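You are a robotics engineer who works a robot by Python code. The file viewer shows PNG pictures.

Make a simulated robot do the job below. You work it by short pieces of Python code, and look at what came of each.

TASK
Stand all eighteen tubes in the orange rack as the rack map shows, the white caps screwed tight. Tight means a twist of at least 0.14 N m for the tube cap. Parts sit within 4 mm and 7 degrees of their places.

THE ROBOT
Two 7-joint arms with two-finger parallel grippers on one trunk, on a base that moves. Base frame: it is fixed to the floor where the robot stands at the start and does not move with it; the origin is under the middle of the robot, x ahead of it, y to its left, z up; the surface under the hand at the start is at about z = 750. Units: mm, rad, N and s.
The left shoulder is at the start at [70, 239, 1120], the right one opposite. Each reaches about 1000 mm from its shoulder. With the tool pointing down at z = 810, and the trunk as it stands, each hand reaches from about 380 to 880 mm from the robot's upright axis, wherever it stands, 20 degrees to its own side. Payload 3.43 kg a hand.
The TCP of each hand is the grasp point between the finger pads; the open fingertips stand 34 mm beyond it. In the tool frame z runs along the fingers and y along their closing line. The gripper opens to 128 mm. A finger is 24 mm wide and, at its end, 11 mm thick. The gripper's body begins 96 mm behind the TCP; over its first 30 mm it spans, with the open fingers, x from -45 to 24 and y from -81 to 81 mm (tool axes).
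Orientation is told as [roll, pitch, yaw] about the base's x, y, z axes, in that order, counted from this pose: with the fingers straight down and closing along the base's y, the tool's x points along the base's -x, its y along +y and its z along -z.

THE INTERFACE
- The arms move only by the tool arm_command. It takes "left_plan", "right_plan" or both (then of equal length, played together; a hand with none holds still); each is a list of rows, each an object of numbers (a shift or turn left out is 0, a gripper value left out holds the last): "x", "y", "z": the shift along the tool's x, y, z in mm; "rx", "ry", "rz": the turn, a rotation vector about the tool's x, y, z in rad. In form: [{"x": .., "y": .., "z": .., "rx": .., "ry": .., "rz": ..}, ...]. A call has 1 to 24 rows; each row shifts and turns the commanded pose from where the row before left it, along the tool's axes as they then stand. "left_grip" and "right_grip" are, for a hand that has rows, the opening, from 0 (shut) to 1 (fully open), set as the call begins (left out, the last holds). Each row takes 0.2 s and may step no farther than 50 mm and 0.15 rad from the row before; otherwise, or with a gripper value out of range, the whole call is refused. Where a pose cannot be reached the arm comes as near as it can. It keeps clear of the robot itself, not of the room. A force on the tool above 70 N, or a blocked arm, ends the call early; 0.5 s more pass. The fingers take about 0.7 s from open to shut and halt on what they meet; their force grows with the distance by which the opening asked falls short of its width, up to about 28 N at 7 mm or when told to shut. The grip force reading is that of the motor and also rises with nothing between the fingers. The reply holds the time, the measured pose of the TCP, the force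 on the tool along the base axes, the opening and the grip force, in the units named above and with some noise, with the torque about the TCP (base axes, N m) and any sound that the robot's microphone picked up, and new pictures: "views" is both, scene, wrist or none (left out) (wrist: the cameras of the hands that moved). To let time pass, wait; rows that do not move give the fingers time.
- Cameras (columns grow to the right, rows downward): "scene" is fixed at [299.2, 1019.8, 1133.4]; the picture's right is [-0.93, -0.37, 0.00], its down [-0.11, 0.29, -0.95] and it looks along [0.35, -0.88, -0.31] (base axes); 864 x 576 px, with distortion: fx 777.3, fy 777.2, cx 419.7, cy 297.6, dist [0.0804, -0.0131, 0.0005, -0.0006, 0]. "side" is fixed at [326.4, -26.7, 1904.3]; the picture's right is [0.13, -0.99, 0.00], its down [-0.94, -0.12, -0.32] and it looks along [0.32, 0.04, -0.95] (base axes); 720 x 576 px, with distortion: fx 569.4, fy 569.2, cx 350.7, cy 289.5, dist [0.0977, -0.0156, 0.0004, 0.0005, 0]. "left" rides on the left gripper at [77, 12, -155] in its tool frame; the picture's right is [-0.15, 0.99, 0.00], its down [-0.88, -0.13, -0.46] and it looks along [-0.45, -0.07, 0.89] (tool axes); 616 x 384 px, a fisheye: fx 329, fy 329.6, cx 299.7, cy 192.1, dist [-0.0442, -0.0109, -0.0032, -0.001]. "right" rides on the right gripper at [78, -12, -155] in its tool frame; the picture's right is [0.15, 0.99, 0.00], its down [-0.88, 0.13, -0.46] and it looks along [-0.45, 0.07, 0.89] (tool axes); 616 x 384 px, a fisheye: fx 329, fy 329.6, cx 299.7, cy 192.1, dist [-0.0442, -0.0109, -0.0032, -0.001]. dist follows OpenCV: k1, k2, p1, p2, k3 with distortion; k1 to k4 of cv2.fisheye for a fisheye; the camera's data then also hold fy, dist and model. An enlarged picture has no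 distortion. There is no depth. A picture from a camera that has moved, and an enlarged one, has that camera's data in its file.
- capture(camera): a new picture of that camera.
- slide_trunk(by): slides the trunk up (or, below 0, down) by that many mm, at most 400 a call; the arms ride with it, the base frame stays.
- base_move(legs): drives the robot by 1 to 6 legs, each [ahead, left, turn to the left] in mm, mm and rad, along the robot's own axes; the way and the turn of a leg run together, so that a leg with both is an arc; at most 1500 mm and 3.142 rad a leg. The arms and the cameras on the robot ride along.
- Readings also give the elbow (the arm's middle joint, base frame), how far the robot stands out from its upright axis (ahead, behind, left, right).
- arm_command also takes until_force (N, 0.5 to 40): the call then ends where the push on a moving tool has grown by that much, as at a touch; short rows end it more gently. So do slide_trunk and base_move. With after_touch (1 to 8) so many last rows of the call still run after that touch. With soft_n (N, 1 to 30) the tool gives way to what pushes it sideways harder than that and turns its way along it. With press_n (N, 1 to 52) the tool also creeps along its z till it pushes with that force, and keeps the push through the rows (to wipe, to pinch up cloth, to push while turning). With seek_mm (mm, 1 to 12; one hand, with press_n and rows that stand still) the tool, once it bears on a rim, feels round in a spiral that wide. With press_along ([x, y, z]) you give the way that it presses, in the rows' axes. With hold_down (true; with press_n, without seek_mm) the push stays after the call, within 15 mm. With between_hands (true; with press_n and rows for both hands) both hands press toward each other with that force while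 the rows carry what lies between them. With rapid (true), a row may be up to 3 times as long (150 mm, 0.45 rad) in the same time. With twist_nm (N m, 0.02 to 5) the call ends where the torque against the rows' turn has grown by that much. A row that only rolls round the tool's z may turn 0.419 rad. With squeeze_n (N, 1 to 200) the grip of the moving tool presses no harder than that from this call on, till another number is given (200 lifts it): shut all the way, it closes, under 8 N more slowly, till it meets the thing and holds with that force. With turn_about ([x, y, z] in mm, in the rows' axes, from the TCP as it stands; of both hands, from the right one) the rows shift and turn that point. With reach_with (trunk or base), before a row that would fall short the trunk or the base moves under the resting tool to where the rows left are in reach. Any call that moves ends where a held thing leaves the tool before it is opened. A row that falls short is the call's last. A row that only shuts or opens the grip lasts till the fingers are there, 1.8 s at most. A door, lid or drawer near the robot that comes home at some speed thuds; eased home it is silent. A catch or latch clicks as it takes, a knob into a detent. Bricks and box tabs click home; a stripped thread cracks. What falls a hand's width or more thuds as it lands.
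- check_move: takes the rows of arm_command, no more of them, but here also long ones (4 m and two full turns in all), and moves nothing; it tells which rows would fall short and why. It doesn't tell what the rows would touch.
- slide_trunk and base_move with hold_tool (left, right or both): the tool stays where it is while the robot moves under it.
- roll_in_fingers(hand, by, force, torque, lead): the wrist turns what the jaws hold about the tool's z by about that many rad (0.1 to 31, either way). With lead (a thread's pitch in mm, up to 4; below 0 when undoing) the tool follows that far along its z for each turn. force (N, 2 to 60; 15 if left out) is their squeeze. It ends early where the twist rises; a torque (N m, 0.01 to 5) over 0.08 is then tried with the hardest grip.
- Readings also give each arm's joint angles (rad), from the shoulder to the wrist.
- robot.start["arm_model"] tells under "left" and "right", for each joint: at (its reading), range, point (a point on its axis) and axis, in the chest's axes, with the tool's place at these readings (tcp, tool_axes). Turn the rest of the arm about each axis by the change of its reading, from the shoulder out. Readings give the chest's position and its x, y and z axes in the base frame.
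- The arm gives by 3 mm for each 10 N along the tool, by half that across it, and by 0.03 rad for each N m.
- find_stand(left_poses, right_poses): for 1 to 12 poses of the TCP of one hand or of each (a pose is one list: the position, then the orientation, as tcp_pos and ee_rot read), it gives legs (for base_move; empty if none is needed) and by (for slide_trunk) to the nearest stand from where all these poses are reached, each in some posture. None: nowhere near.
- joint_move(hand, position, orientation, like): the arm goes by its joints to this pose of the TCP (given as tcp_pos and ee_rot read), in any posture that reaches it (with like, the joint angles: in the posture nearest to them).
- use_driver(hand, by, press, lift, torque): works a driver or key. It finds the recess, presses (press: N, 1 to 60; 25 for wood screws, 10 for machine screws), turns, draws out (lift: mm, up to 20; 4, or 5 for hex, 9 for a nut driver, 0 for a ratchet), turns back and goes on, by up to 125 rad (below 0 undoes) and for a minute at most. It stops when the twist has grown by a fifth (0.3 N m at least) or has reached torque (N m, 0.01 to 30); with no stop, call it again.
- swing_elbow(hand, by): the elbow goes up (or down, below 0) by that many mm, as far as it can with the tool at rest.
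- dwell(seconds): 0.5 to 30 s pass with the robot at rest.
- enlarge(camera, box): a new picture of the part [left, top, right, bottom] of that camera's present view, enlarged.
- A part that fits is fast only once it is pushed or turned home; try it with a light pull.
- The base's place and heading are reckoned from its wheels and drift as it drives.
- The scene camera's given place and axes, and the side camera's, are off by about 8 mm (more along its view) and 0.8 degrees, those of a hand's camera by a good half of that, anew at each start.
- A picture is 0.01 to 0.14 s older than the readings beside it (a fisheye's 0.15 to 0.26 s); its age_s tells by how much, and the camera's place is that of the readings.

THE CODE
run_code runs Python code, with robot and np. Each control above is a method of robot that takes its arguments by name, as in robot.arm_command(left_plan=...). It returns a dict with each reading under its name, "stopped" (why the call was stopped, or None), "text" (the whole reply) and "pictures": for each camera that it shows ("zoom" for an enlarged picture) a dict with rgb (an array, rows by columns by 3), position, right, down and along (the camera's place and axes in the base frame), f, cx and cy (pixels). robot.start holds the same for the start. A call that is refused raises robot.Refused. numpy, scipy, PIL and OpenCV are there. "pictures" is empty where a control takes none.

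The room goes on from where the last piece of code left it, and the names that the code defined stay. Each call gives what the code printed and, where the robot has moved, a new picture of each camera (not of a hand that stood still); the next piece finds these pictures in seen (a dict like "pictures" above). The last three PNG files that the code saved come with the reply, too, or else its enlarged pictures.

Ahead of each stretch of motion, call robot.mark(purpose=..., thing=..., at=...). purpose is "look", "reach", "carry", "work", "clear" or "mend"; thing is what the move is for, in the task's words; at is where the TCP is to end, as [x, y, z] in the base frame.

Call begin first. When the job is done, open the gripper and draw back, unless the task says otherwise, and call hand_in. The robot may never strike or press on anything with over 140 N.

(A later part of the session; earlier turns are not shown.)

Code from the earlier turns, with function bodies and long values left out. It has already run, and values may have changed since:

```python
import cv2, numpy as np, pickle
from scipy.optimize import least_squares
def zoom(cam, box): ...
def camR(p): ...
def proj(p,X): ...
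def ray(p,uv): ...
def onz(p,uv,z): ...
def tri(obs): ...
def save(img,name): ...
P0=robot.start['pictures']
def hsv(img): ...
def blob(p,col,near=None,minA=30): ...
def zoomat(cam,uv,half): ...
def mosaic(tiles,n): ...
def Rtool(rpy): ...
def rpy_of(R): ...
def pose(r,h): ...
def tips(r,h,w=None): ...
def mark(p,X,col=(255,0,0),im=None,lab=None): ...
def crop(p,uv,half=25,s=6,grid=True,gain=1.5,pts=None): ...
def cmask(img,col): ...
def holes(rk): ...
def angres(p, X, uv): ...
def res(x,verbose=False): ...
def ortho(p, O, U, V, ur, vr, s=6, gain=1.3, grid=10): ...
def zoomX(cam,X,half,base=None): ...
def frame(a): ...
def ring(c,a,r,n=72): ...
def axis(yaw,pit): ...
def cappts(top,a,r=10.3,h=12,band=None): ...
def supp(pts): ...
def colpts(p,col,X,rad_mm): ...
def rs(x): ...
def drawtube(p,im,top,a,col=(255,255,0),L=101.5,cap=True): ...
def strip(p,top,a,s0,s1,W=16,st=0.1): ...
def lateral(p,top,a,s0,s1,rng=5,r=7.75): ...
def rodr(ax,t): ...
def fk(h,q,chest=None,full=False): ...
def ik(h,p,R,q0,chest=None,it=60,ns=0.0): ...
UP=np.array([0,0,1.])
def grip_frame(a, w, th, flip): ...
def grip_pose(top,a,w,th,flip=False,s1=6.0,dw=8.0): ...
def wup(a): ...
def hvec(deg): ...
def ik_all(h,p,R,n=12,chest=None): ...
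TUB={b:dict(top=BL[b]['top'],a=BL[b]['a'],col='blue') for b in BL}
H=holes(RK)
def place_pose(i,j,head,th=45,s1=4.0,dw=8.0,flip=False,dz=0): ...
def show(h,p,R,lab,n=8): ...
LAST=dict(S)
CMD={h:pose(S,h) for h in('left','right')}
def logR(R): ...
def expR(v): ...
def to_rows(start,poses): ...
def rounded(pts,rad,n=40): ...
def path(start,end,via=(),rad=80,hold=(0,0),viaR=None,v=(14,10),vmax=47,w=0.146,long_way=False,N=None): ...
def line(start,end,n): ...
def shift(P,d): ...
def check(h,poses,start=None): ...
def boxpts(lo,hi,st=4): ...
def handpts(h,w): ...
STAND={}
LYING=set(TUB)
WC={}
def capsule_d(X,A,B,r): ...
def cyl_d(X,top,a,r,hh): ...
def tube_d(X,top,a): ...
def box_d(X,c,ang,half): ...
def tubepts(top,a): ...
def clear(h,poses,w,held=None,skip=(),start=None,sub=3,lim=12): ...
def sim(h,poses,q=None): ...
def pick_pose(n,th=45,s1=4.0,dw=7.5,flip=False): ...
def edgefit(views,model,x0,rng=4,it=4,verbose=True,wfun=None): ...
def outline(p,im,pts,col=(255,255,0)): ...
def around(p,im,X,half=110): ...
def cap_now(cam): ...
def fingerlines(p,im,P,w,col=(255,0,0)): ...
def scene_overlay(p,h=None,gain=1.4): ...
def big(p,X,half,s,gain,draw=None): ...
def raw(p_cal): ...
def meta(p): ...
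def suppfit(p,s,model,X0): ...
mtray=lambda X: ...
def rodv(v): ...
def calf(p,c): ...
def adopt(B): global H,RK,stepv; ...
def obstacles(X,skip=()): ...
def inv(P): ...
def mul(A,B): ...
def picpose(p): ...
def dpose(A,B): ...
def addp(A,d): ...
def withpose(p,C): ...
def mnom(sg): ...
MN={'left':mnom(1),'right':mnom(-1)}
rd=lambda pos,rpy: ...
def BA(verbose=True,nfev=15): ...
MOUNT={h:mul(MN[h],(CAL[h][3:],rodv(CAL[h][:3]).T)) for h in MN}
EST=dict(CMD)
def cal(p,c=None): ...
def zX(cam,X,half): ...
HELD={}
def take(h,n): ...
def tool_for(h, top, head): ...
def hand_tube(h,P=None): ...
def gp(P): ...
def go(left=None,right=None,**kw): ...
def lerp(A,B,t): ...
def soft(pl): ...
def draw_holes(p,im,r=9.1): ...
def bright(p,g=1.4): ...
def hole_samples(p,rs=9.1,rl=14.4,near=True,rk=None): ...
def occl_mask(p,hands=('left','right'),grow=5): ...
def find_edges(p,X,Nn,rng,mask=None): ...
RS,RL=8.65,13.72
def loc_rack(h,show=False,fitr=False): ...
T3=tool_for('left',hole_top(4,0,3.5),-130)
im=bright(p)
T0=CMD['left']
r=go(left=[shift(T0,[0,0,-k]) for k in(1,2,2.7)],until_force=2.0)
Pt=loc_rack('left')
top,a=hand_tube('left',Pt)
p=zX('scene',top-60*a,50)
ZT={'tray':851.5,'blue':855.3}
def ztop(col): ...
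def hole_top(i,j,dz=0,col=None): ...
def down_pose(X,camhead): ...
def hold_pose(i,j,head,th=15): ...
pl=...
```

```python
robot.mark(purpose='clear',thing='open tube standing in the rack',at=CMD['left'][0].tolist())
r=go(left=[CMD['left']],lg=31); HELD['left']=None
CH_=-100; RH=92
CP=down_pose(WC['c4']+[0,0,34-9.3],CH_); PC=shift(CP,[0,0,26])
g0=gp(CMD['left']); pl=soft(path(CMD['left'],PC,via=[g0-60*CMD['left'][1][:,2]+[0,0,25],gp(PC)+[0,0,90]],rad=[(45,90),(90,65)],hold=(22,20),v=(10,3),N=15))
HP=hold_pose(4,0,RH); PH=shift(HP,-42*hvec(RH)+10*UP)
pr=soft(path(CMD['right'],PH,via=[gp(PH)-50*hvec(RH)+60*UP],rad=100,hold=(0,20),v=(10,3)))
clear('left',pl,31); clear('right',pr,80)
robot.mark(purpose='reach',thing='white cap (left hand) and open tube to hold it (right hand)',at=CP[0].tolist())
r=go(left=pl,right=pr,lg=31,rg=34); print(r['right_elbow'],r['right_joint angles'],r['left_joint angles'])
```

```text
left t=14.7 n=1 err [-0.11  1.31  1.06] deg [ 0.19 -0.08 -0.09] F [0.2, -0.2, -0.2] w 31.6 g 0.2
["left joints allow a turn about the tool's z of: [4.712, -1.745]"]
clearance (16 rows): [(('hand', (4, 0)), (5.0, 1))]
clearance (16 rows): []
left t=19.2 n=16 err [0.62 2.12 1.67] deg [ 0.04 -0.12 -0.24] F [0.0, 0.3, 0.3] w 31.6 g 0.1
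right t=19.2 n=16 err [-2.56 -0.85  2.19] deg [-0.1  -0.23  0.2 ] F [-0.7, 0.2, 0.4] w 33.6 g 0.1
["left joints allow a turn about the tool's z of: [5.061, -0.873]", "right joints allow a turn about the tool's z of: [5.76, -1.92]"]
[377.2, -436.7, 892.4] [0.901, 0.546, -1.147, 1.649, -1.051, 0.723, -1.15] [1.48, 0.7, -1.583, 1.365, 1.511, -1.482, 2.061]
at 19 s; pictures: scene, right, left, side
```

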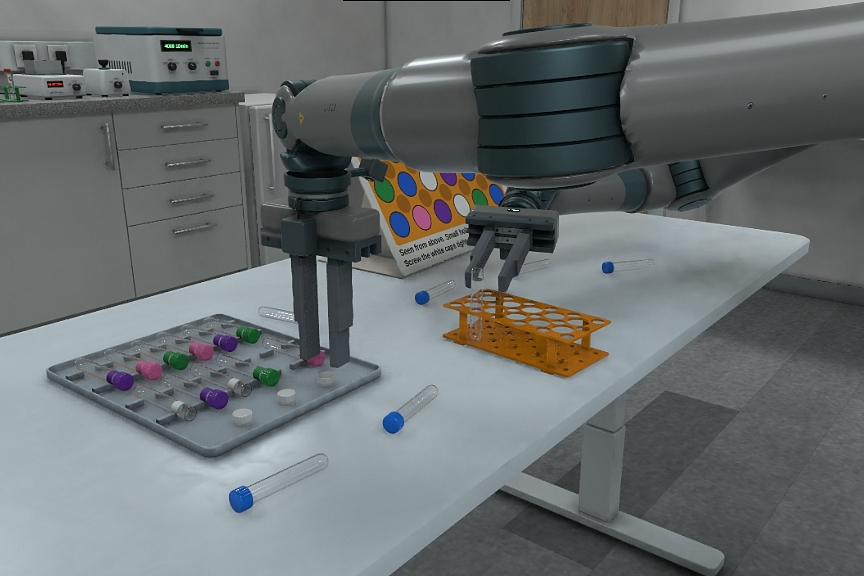

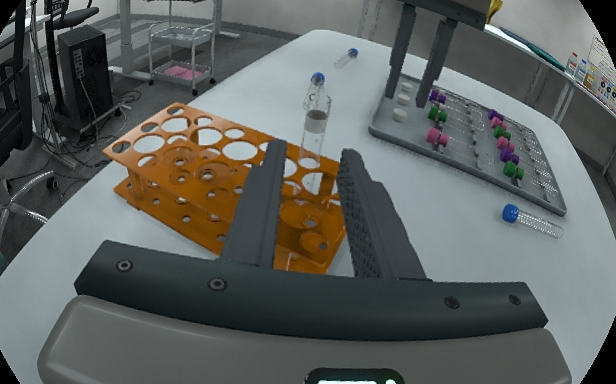

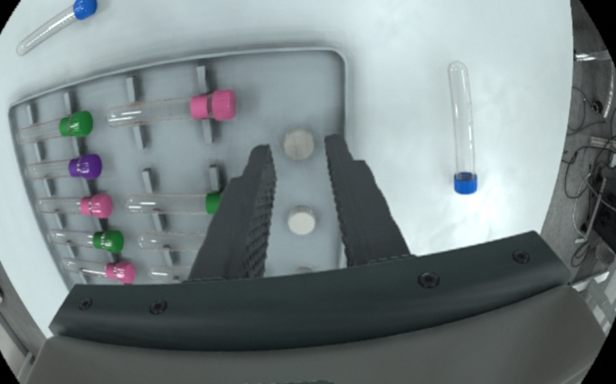

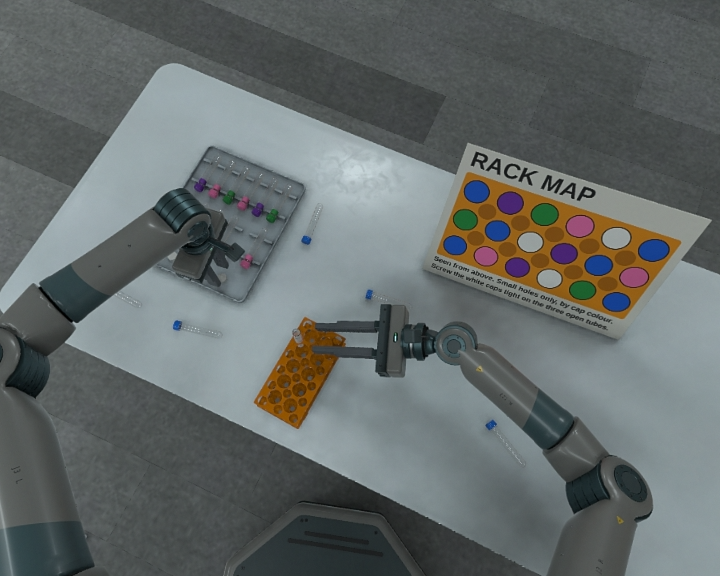

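```python
def landmark_obs(h,maxd=420,show=False):
    base=cal(dict(P0[h],cam=h)); Hh,W=P0[h]['rgb'].shape[:2]; obs=[]; tiles=[]
    items=[(n,c,lambda X:cappts(X,UP,9.75,11.3),None) for n,c in WC.items()]
    for n in LYING:
        t=TUB[n]
        if n[0]=='b': items.append((n,t['top']-6*t['a'],(lambda a:lambda X:cappts(X+6*a,a,10.3,12))(t['a']),None))
        elif t['col']!='white': items.append((n,t['top'],(lambda a:lambda X:cappts(X,a,9.73,13.4))(t['a']),t['a']))
    for n,X0,m,a in items:
        v=X0-base['position']; dist=np.linalg.norm(v)
        if dist>maxd or v@base['along']/dist<0.68: continue
        uv=proj(base,X0)[0]
        if not(15<uv[0]<W-15 and 15<uv[1]<260): continue
        p=zX(h,X0,50); mask=occl_mask(p,grow=9); Q=proj(p,m(X0)); 
        if Q.min()<5 or Q.max()>610 or mask[Q[:,1].astype(int),Q[:,0].astype(int)].mean()>0.12: continue
        dn=None if a is None else (proj(p,X0-10*a)-proj(p,X0))[0]
        def wf(p,Q,nr):
            w=~mask[np.clip(Q[:,1].astype(int),0,615),np.clip(Q[:,0].astype(int),0,615)]
            return w if dn is None else w&(nr@dn/np.linalg.norm(dn)<0.35)
        X=edgefit([p],m,X0,rng=3,it=5,verbose=False,wfun=wf); obs.append((n,X0,meta(p),proj(p,X)[0]))
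        if show: im=bright(p,1.2); outline(p,im,m(X)); tiles.append(cv2.resize(around(p,im,m(X).mean(0),150),(150,150)))
    return (obs,tiles) if show else obs
def loc_marks(h,obs=None):
    obs=landmark_obs(h) if obs is None else obs; P=EST[h]
    f=lambda d:np.r_[np.concatenate([angres(withpose(p,mul(addp(P,d),MOUNT[h])),X0,uv)/(0.15+np.linalg.norm(X0-p['position'])/1500) for n,X0,p,uv in obs]),d[:3]/1.5,d[3:]/0.003]
    sol=least_squares(f,np.zeros(6),loss='soft_l1',x_scale=[1,1,1,.003,.003,.003]); d=sol.x
    print('marks',h,[o[0] for o in obs],d[:3],np.degrees(d[3:]),'res',np.abs(sol.fun[:-6]).reshape(-1,2).max(1).round(1)); return addp(P,d)
oL,tl=landmark_obs('left',show=True); PL=loc_marks('left',oL)
oR,tr=landmark_obs('right',520,show=True); PRm=loc_marks('right',oR)
PR,im=loc_rack('right',True)
for h in MN: print(h,'reading',dpose(pose(LAST,h),CMD[h])*[1,1,1,57.3,57.3,57.3],'pic',dpose(mul(picpose(seen[h]),inv(MN[h])),CMD[h])*[1,1,1,57.3,57.3,57.3])
save(mosaic(tl+tr,8),'a.png')
top=hole_top(4,0,-2); ims=[im[:576]]
for cam,half in(('right',60),('side',50)):
    p=zX(cam,top-20*UP,half)
    if cam=='right': p=withpose(p,mul(PR,MOUNT['right']))
    im=bright(p); outline(p,im,ring(top,UP,7.5)); draw_holes(p,im,RS); fingerlines(p,im,PR,33.6+1.6); ims.append(im[:576,60:560])
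save(np.hstack(ims),'b.png')
```

```text
marks left ['c2', 'c4', 't04', 't15', 't03', 't05', 't02', 'b2'] [-0.17  1.84  1.43] [ 0.02 -0.17 -0.12] res [0.3 0.1 0.1 0.5 0.1 0.3 0.3 0.5]
marks right ['c2', 'c4', 't04', 't15', 't03', 't05', 'b3', 't13', 'b2'] [-0.8  -0.72 -0.04] [-0.13 -0.03  0.26] res [0.1 0.  0.3 0.6 0.9 0.4 1.2 0.6 0.1]
loc right [-1.11 -1.26  0.25] [-0.18 -0.12  0.12] dr [-0.08  0.05] n 245 med 0.07
left reading [ 0.62  2.12  1.67  0.04 -0.12 -0.24] pic [ 0.36  3.59  1.19  0.11 -0.16 -0.04]
right reading [-2.56 -0.85  2.19 -0.1  -0.23  0.2 ] pic [-0.97 -2.57  1.32 -0.18 -0.14  0.2 ]
at 19 s; pictures: a.png, b.png
```

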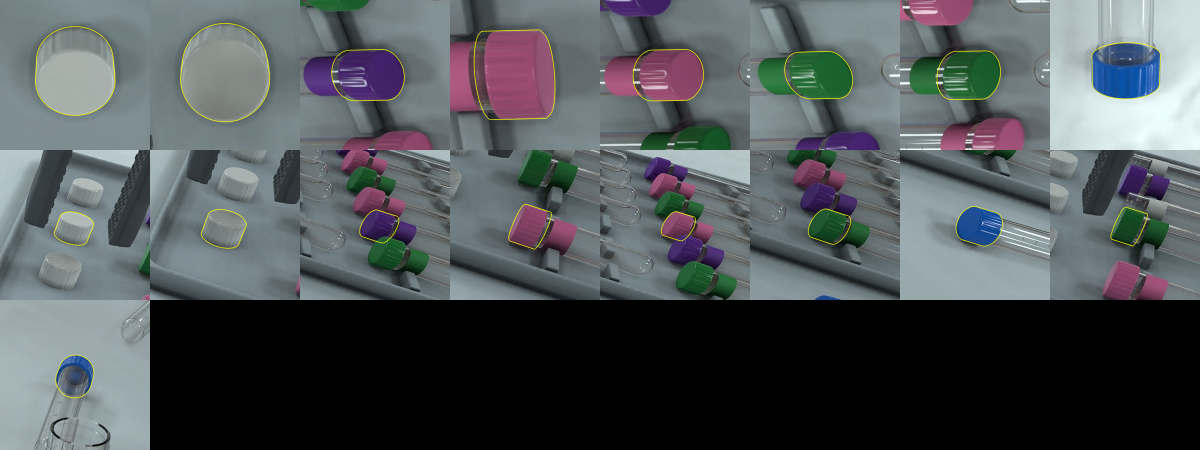

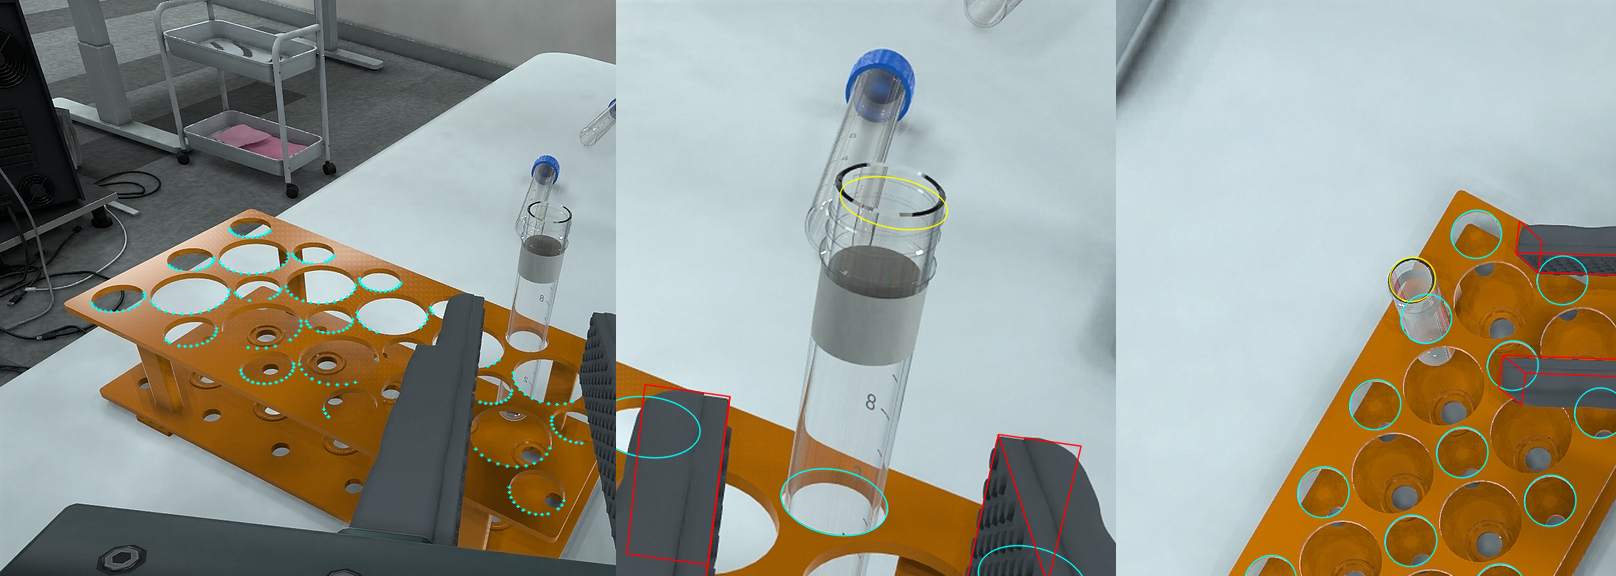

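```python
def blend(h,P,g): CMD[h]=addp(CMD[h],g*dpose(P,CMD[h])); EST[h]=P
blend('left',PL,0.8); blend('right',addp(PR,np.array([0,0,.4,0,0,0])),0.7)
pl=soft(line(CMD['left'],CP,4)); pr=soft(path(CMD['right'],HP,via=[gp(HP)-20*hvec(RH)+1*UP],rad=20,v=(8,3),N=4))
clear('left',pl,31); clear('right',pr,34)
r=go(left=pl,right=pr); print(r['right_elbow'])
PL=loc_marks('left'); PR=loc_rack('right')
def cap_in_tool(h,X0,show=True):
    p=zX(h,X0,50); mask=occl_mask(p,hands=(),grow=3); m=lambda X:cappts(X,UP,9.75,11.3)
    return p
p=zX('left',WC['c4'],50); p=withpose(p,mul(PL,MOUNT['left'])); im=bright(p,1.2); outline(p,im,cappts(WC['c4'],UP,9.75,11.3)); fingerlines(p,im,PL,33.2)
print('cap in tool',mul(inv(PL),(WC['c4'],np.eye(3)))[0])
p2=zX('right',hole_top(4,0,-25),70); p2=withpose(p2,mul(PR,MOUNT['right'])); im2=bright(p2); outline(p2,im2,ring(hole_top(4,0,-1),UP,7.5)); fingerlines(p2,im2,PR,35.2)
save(np.hstack([im,im2]),'a.png')
```

```text
clearance (5 rows): [(('hand', 'tray'), (1.9, 5)), (('hand', 'c4'), (5.4, 3)), (('hand', 'table'), (6.0, 5))]
clearance (5 rows): [(('hand', 'rack'), (4.0, 5)), (('hand', (4, 0)), (8.9, 3))]
left t=20.5 n=5 err [0.52 0.62 0.87] deg [ 0.04 -0.12 -0.24] F [-0.7, 0.1, 0.3] w 31.6 g 0.0
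right t=20.5 n=5 err [ 0.31  1.37 -0.01] deg [0.23 0.02 0.34] F [0.0, -0.2, -0.1] w 33.6 g 0.1
["left joints allow a turn about the tool's z of: [5.061, -0.873]", "right joints allow a turn about the tool's z of: [5.76, -1.92]"]
[388.9, -401.8, 881.3]
marks left ['c4', 't04', 't15', 't03', 't05', 'b2'] [-0.23 -0.49  0.17] [-0.02 -0.09 -0.13] res [0.1 0.  0.6 0.2 0.3 0.3]
loc right [ 0.22 -1.79 -0.06] [0.23 0.03 0.08] dr [-0.06  0.03] n 210 med 0.05
cap in tool [-0.53 -0.1  24.87]
at 21 s; pictures: scene, right, left, side, a.png
```

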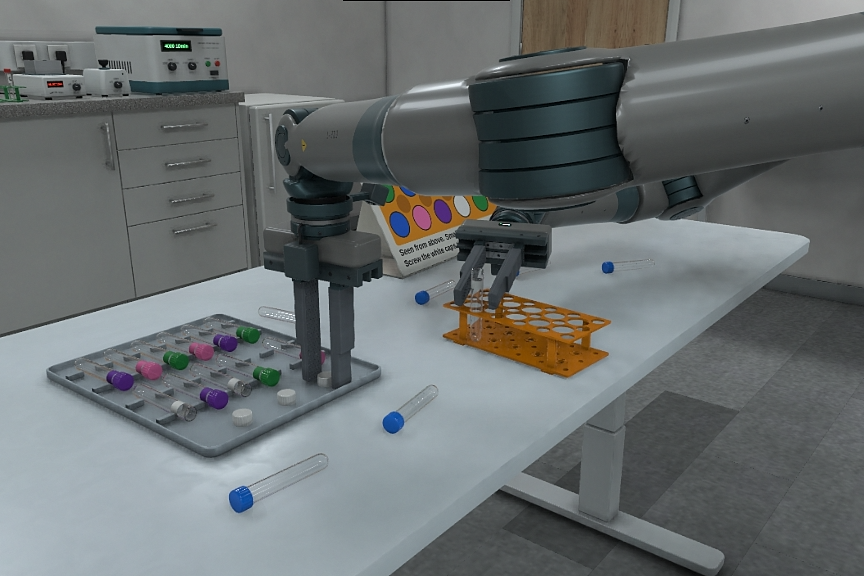

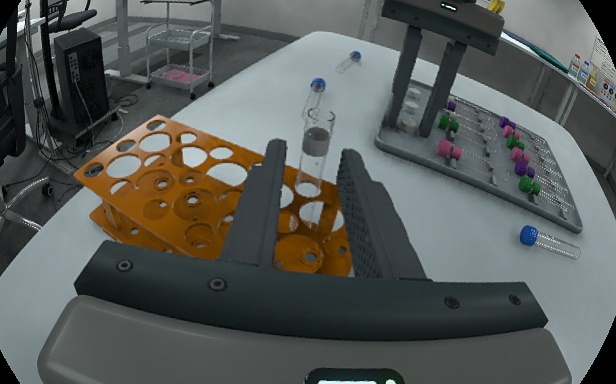

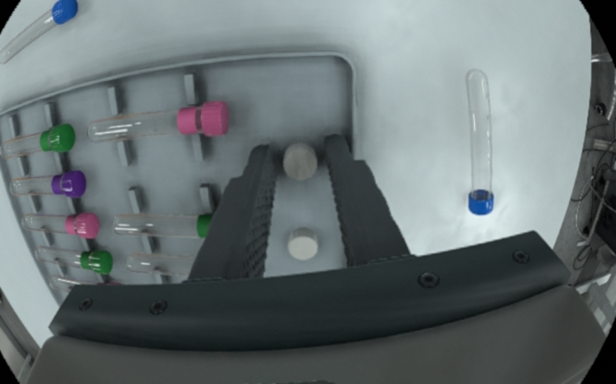

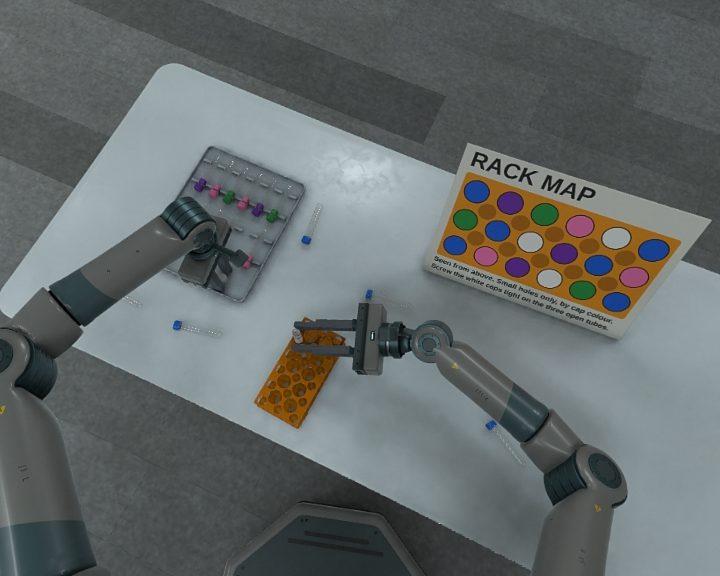

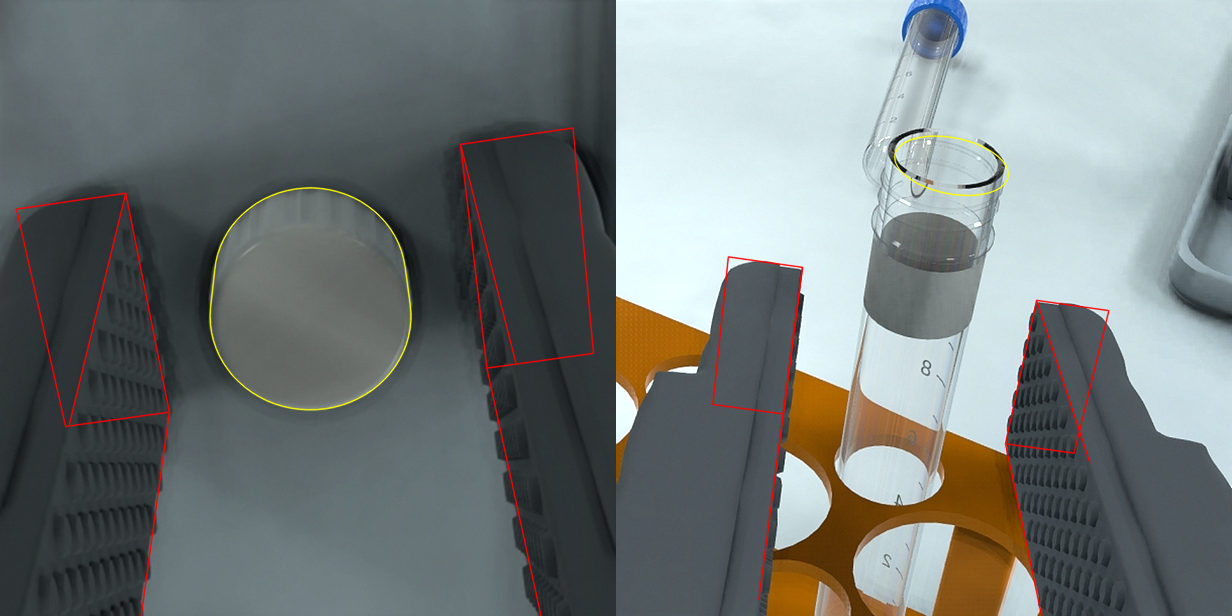

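```python
blend('left',PL,0.5); blend('right',PR,0.5); EL,ER=PL,PR
r=go(left=[CMD['left']],right=[CMD['right']],lg=0,rg=0); EST['left'],EST['right']=EL,ER
PR=loc_rack('right'); EST['right']=PR
def ringfit(views,X0,r=7.1,rng=2.5,show=False):
    """centre of the dark rim of an open tube standing upright"""
    X=np.array(X0,float); t=np.linspace(0,2*np.pi,72,endpoint=False); Nn=np.c_[np.cos(t),np.sin(t),0*t]
    ims=[]
    for p in views:
        g=p['rgb'].astype(np.float32).mean(2); s=p['f']/((X-p['position'])@p['along']); ims.append(cv2.GaussianBlur(g,(0,0),1.2*s)-cv2.GaussianBlur(g,(0,0),max(0.25*s,0.7)))
    def score(X,r):
        return sum(np.clip(cv2.remap(im,*proj(p,X+r*Nn).astype(np.float32).T[:,None],cv2.INTER_LINEAR),-10,40).mean() for p,im in zip(views,ims))
    g=np.arange(-rng,rng+.01,0.5); best=max((score(X+[a,b,c],r),a,b,c) for a in g for b in g for c in g)
    from scipy.optimize import minimize
    x=minimize(lambda x:-score(X+x[:3],x[3]),np.r_[best[1:],r],method='Nelder-Mead',options=dict(initial_simplex=np.r_[best[1:],r]+np.vstack([np.zeros(4),0.3*np.eye(4)]))).x
    print('mouth',X+x[:3],'offset',x[:3],'r %.2f'%x[3])
    if show:
        T=[]
        for p in views: q=big(p,X,75,4,1.3); im=q['rgb']; outline(q,im,X+x[:3]+x[3]*Nn); T.append(im)
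        return X+x[:3],np.hstack(T)
    return X+x[:3]
m0=hole_top(4,0,-1)
MO,im=ringfit([zX('right',m0,50),zX('side',m0,50),zX('scene',m0,50)],m0,show=True); save(cv2.resize(im,None,fx=0.6,fy=0.6),'a.png')
p=zX('left',WC['c4'],50); save(np.hstack([bright(p,1.4),bright(zX('right',m0-15*UP,60),1.1)]),'b.png')
```

```text
left t=21.1 n=1 err [0.74 1.26 0.39] deg [-0.07 -0.06 -0.18] F [0.0, -0.1, 0.1] w 18.7 g 27.7
right t=21.1 n=1 err [-0.6   1.27  3.42] deg [0.11 0.08 0.17] F [0.3, 0.0, -0.3] w 14.5 g 27.7
["left joints allow a turn about the tool's z of: [5.061, -0.873]", "right joints allow a turn about the tool's z of: [5.76, -1.92]"]
loc right [-0.38  1.4   0.62] [0.01 0.05 0.04] dr [-0.12  0.01] n 210 med 0.06
mouth [587.73 118.7  852.  ] offset [-0.33  0.24  1.5 ] r 7.29
at 21 s; pictures: scene, right, left, side, a.png, b.png
```

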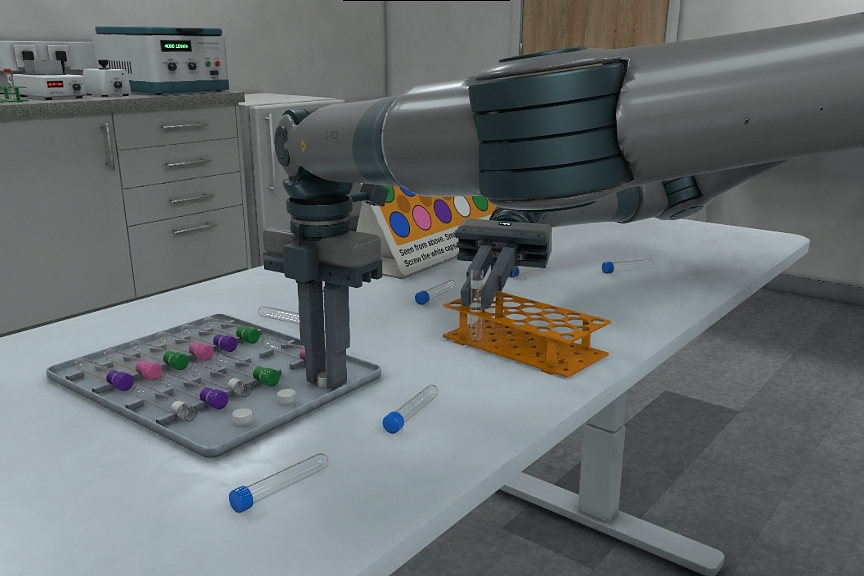

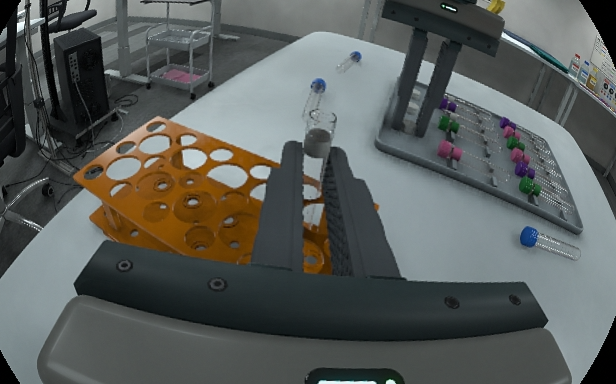

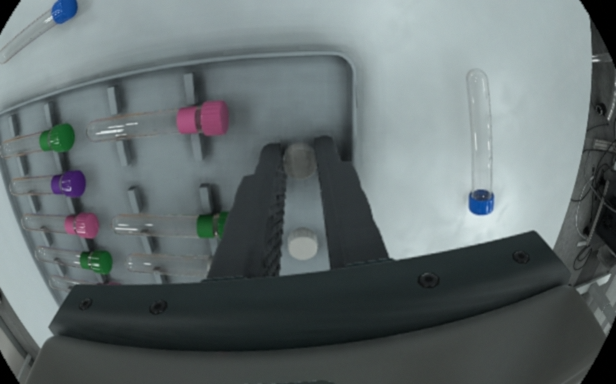

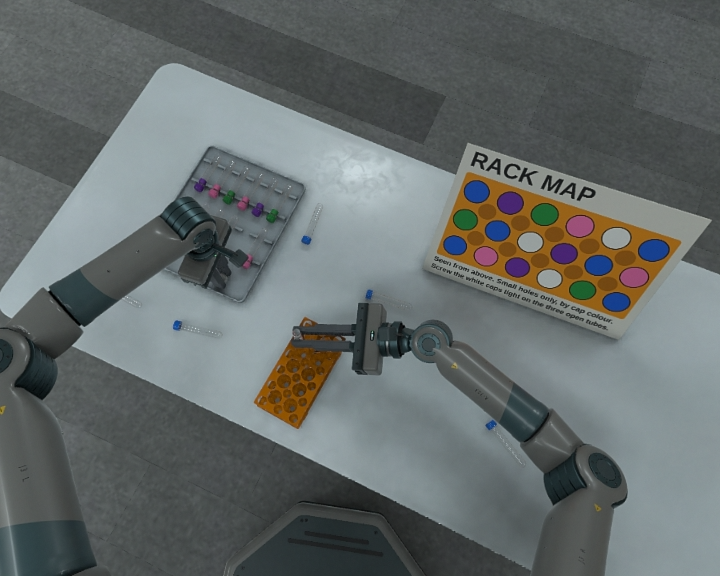

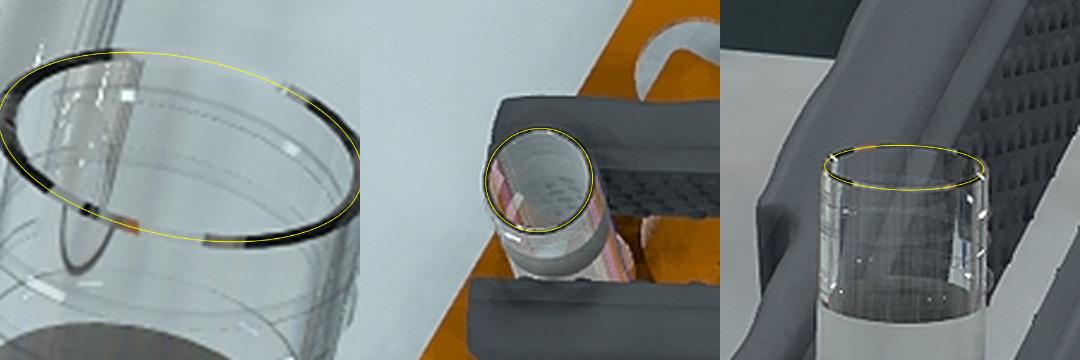

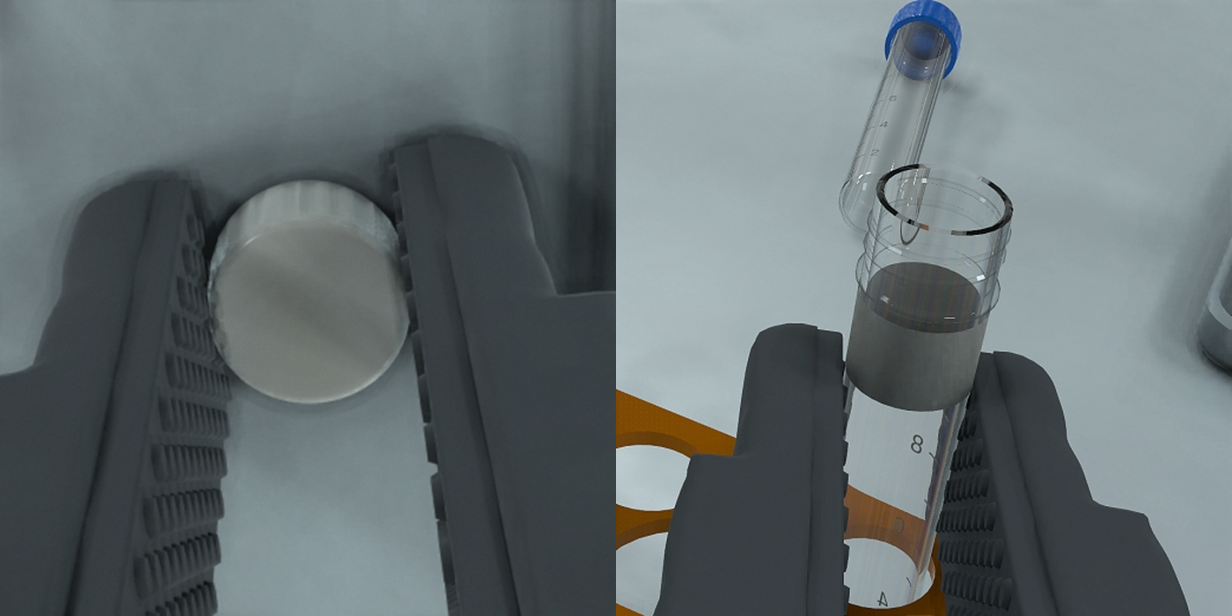

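```python
ZT['tray']=853.3; ZT['open']=851.5
def cap_in_hand(z=24.9):
    P=EST['left']; X0=P[0]+P[1]@np.array([0,0,z]); p=zX('left',X0,50); a=-P[1][:,2]
    dy=(proj(p,X0+P[1][:,1])-proj(p,X0))[0]; dy/=np.linalg.norm(dy)
    m=lambda x:cappts(P[0]+P[1]@np.array([x[0],x[1],z]),a,9.75,11.3)
    x=edgefit([p],m,np.zeros(2),rng=1.5,wfun=lambda p,Q,nr:np.abs(nr@dy)<0.75); return np.array([x[0],x[1],z])
CIH=cap_in_hand(); del WC['c4']
def cap_pose(top,ch):
    P=down_pose(top,ch); return (top-P[1]@CIH,P[1])
HC=cap_pose(MO+[0,0,11.4+7],CH_)
g0=gp(CMD['left']); g1=gp(HC)
pl=soft(path(CMD['left'],HC,via=[g0+[0,0,135],g1+[0,0,45]],rad=[(120,90),(80,35)],v=(10,3)))
clear('left',pl,19,skip=[(4,0)]); print(check('left',pl+[(HC[0]-[0,0,14],HC[1]@expR([0,0,k*1.0])) for k in range(1,6)]))
robot.mark(purpose='carry',thing='white cap onto the open tube',at=(HC[0]-[0,0,12]).tolist())
r=go(left=pl); print(r['left_joint angles'])
X0=CMD['left'][0]+CMD['left'][1]@CIH
ims=[]
for cam,half in(('left',50),('right',55),('scene',50)):
    p=zX(cam,X0-[0,0,15],half); im=bright(p,1.3); outline(p,im,cappts(X0,UP,9.75,11.3)); outline(p,im,ring(MO,UP,7.3),(0,255,0)); ims.append(around(p,im,X0-[0,0,15],220))
save(np.hstack(ims),'a.png')
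```

```text
fit [-0.5  -0.14] med res 0.00
clearance (11 rows): [(('hand', 'tray'), (7.9, 1))]
every row is in reach
left t=24.1 n=11 err [ 1.39 -0.03 -0.5 ] deg [ 0.22  0.25 -0.24] F [0.6, 0.0, -0.2] w 18.7 g 28.2
["left joints allow a turn about the tool's z of: [5.585, -0.349]"]
[1.585, 0.532, -1.553, 1.808, 1.588, -1.597, 2.669]
at 24 s; pictures: scene, left, side, a.png
```

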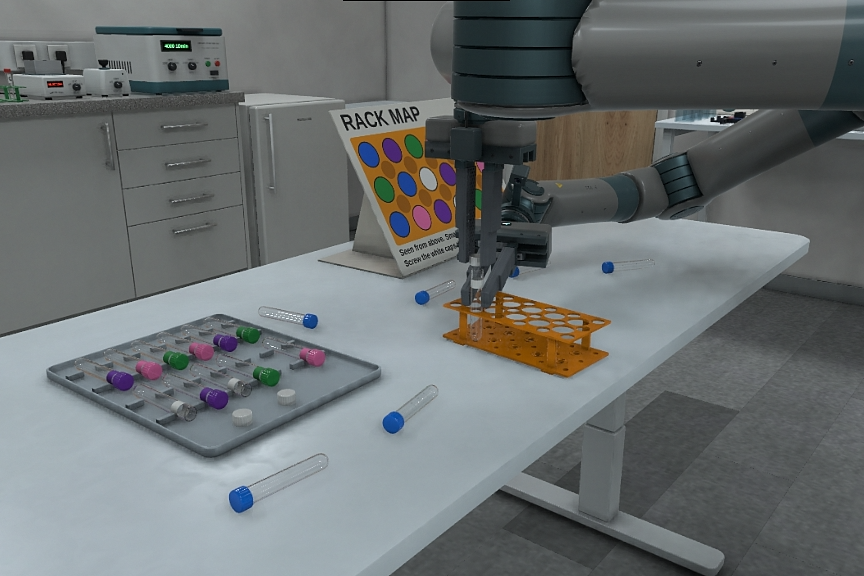

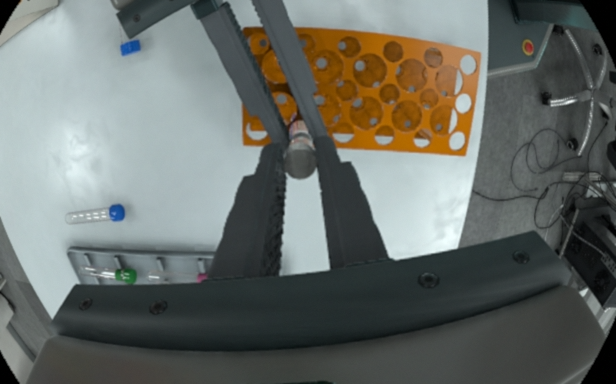

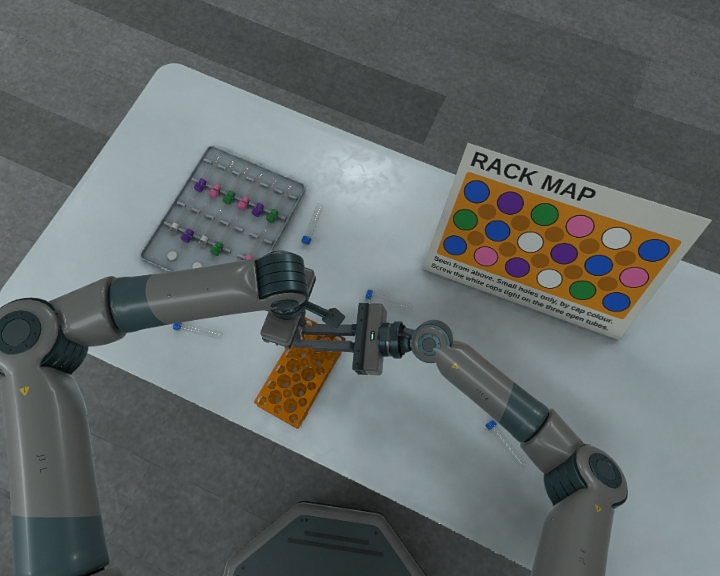

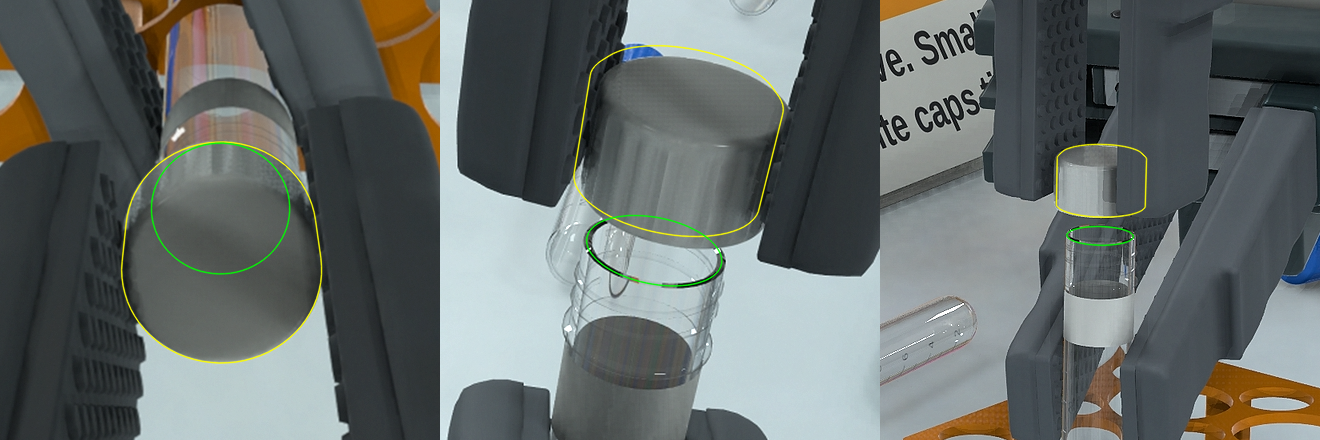

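```python
PL=loc_rack('left'); print('cap by hand',PL[0]+PL[1]@CIH-X0)
def cap_world(X0):
    vs=[zX('right',X0-[0,0,8],50),zX('scene',X0-[0,0,8],50)]
    def wf(p,Q,nr):
        dy=(proj(p,X0+EST['left'][1][:,1])-proj(p,X0))[0]; dy/=np.linalg.norm(dy)
        return np.abs(nr@dy)<0.8 if p['cam']=='right' else (np.abs(nr[:,1])>0.7)&(Q[:,0]<Q[:,0].mean()+10)
    X=edgefit(vs,lambda X:cappts(X,UP,9.75,11.3),X0,rng=2,it=5,wfun=wf,verbose=False); print('cap by pictures',X-X0); return X
Xc=cap_world(X0)
```

```text
loc left [ 0.98 -1.25 -0.56] [ 0.31  0.11 -0.23] dr [-0.09 -0.02] n 295 med 0.10
cap by hand [ 0.94 -1.12 -0.56]
cap by pictures [ 0.99 -1.09 -0.56]
at 24 s; pictures: 245_zoom.png, 246_zoom.png, 247_zoom.png
```

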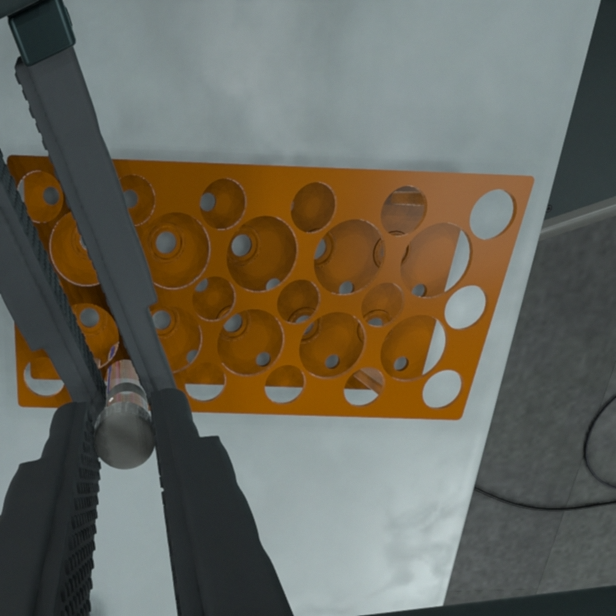

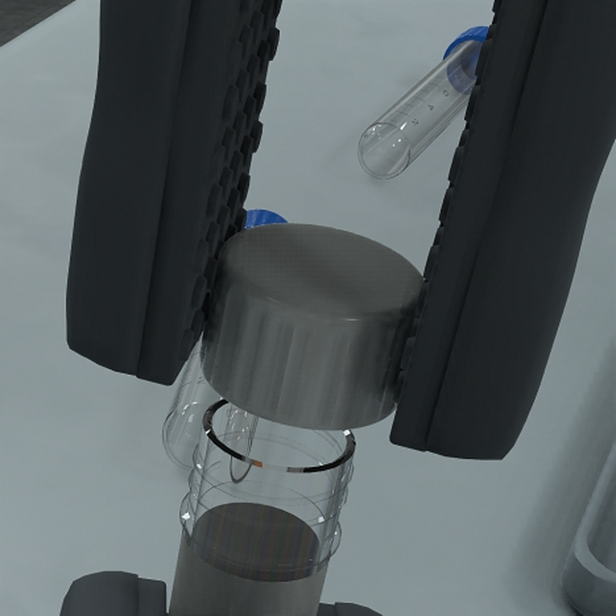

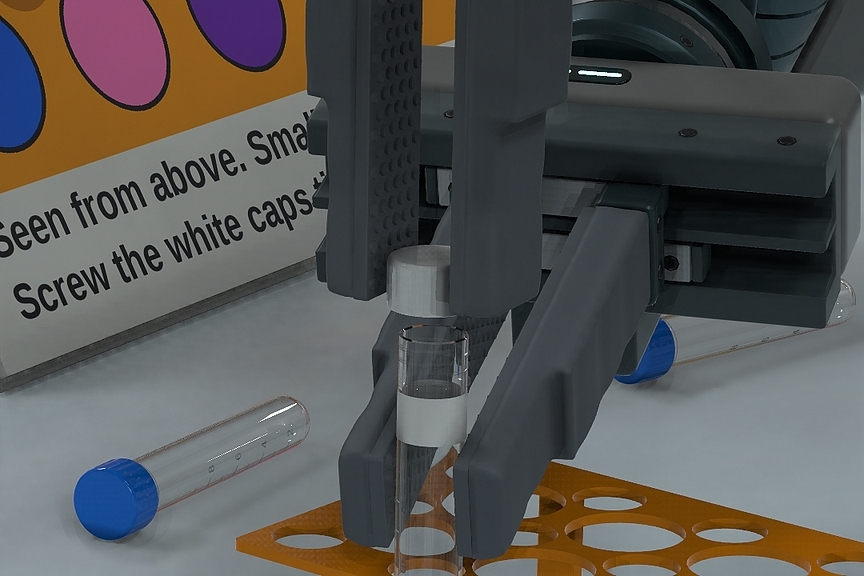

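```python
blend('left',PL,0.7)
A=cap_pose(MO+[0,0,11.4+3.5],CH_)
pl=[A]+[shift(A,[0,0,-k]) for k in np.arange(2,13,1.5)]
before=CMD['left']
r=go(left=pl,until_force=3.0); print(r['left_wrist_torque'],r['right_contact_force'])
EST['left']=(np.r_[A[0][:2],pose(r,'left')[0][2]-0.6],A[1])
PL=loc_rack('left'); EST['left']=PL; Xc=PL[0]+PL[1]@CIH; print('cap top - mouth',Xc-MO); Xc=cap_world(Xc)
ims=[]
for cam,half in(('right',55),('scene',50)):
    p=zX(cam,Xc-[0,0,15],half); im=bright(p,1.3); outline(p,im,ring(MO,UP,7.3),(0,255,0)); ims.append(around(p,im,Xc-[0,0,15],220))
save(np.hstack(ims),'a.png')
```

```text
left t=25.8 n=9 err [1.09 1.77 8.7 ] deg [-0.21  0.15  0.33] F [-0.7, -0.1, 1.1] w 18.7 g 27.9
STOPPED stopped in row 6 (left hand): the force on the tool changed by as much as was asked; the commanded pose now lies on the row's line, as far along as the tool got
["left joints allow a turn about the tool's z of: [5.585, -0.349]", "stopped in row 6 (left hand): the force on the tool changed by as much as was asked; the commanded pose now lies on the row's line, as far along as the tool got"]
[-0.01, 0.0, -0.01] [0.4, 0.1, 0.4]
loc left [-0.38  0.79  0.22] [-0.03  0.04  0.3 ] dr [-0.1  -0.03] n 294 med 0.09
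cap top - mouth [-0.4   0.78 10.72]
cap by pictures [0.06 0.82 0.51]
at 26 s; pictures: scene, left, side, a.png
```

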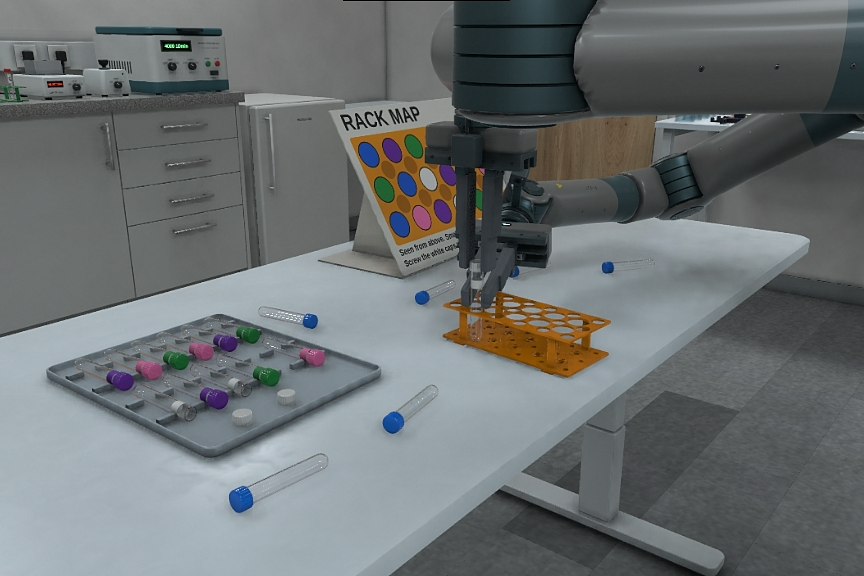

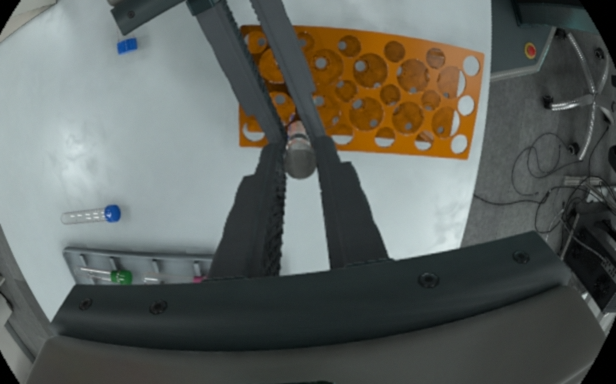

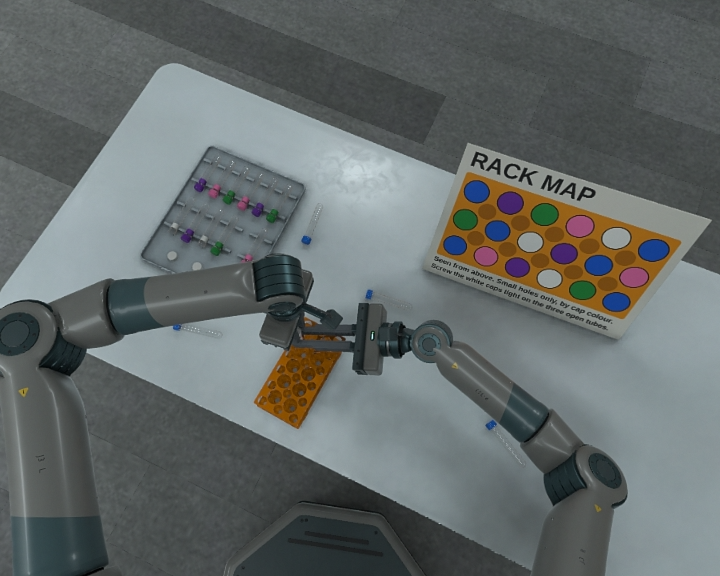

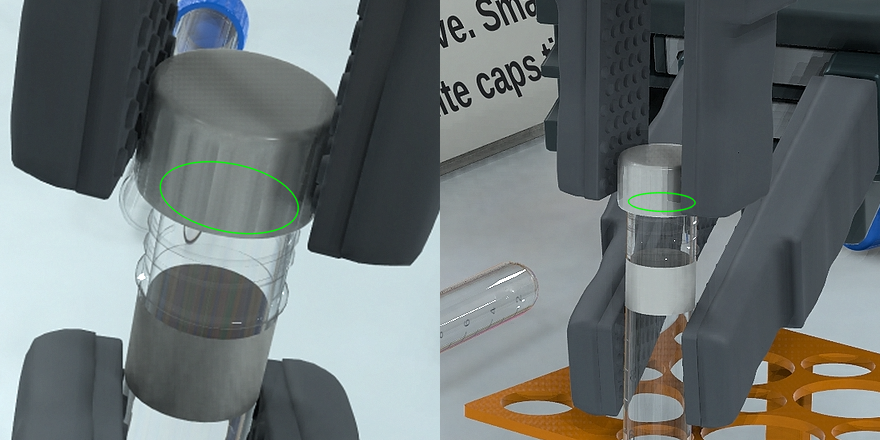

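```python
CMD['left']=PL
A=cap_pose(MO+[0,-0.2,11.3],CH_)
pl=[A,shift(A,[0,0,-0.3])]+[shift(A,[0,0,-k]) for k in np.arange(1.3,10,1.2)]
r=go(left=pl,until_force=3.0); print(r['left_wrist_torque'],r['right_contact_force'])
EST['left']=(np.r_[A[0][:2],pose(r,'left')[0][2]-0.6],A[1])
PL=loc_rack('left'); EST['left']=PL; Xc=PL[0]+PL[1]@CIH; print('cap top - mouth',Xc-MO); cap_world(Xc)
ims=[]
for cam,half in(('right',55),('scene',50)):
    p=zX(cam,Xc-[0,0,15],half); im=bright(p,1.3); outline(p,im,ring(MO,UP,7.3),(0,255,0)); outline(p,im,cappts(Xc,UP,9.75,11.3)); ims.append(around(p,im,Xc-[0,0,15],220))
save(np.hstack(ims),'a.png')
```

```text
left t=28.3 n=10 err [0.19 0.07 5.6 ] deg [-0.27  0.11  0.04] F [0.6, -0.4, 0.3] w 18.7 g 27.5
STOPPED stopped in row 10 (left hand): the force on the tool changed by as much as was asked; the commanded pose now lies on the row's line, as far along as the tool got
["left joints allow a turn about the tool's z of: [5.585, -0.349]", "stopped in row 10 (left hand): the force on the tool changed by as much as was asked; the commanded pose now lies on the row's line, as far along as the tool got"]
[0.02, -0.03, 0.01] [0.4, 0.2, 0.3]
loc left [ 0.03  0.11 -1.37] [-0.02  0.03 -0.1 ] dr [-0.08 -0.01] n 289 med 0.07
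cap top - mouth [ 0.02 -0.1   5.23]
cap by pictures [0.07 0.47 0.52]
at 28 s; pictures: scene, left, side, a.png
```

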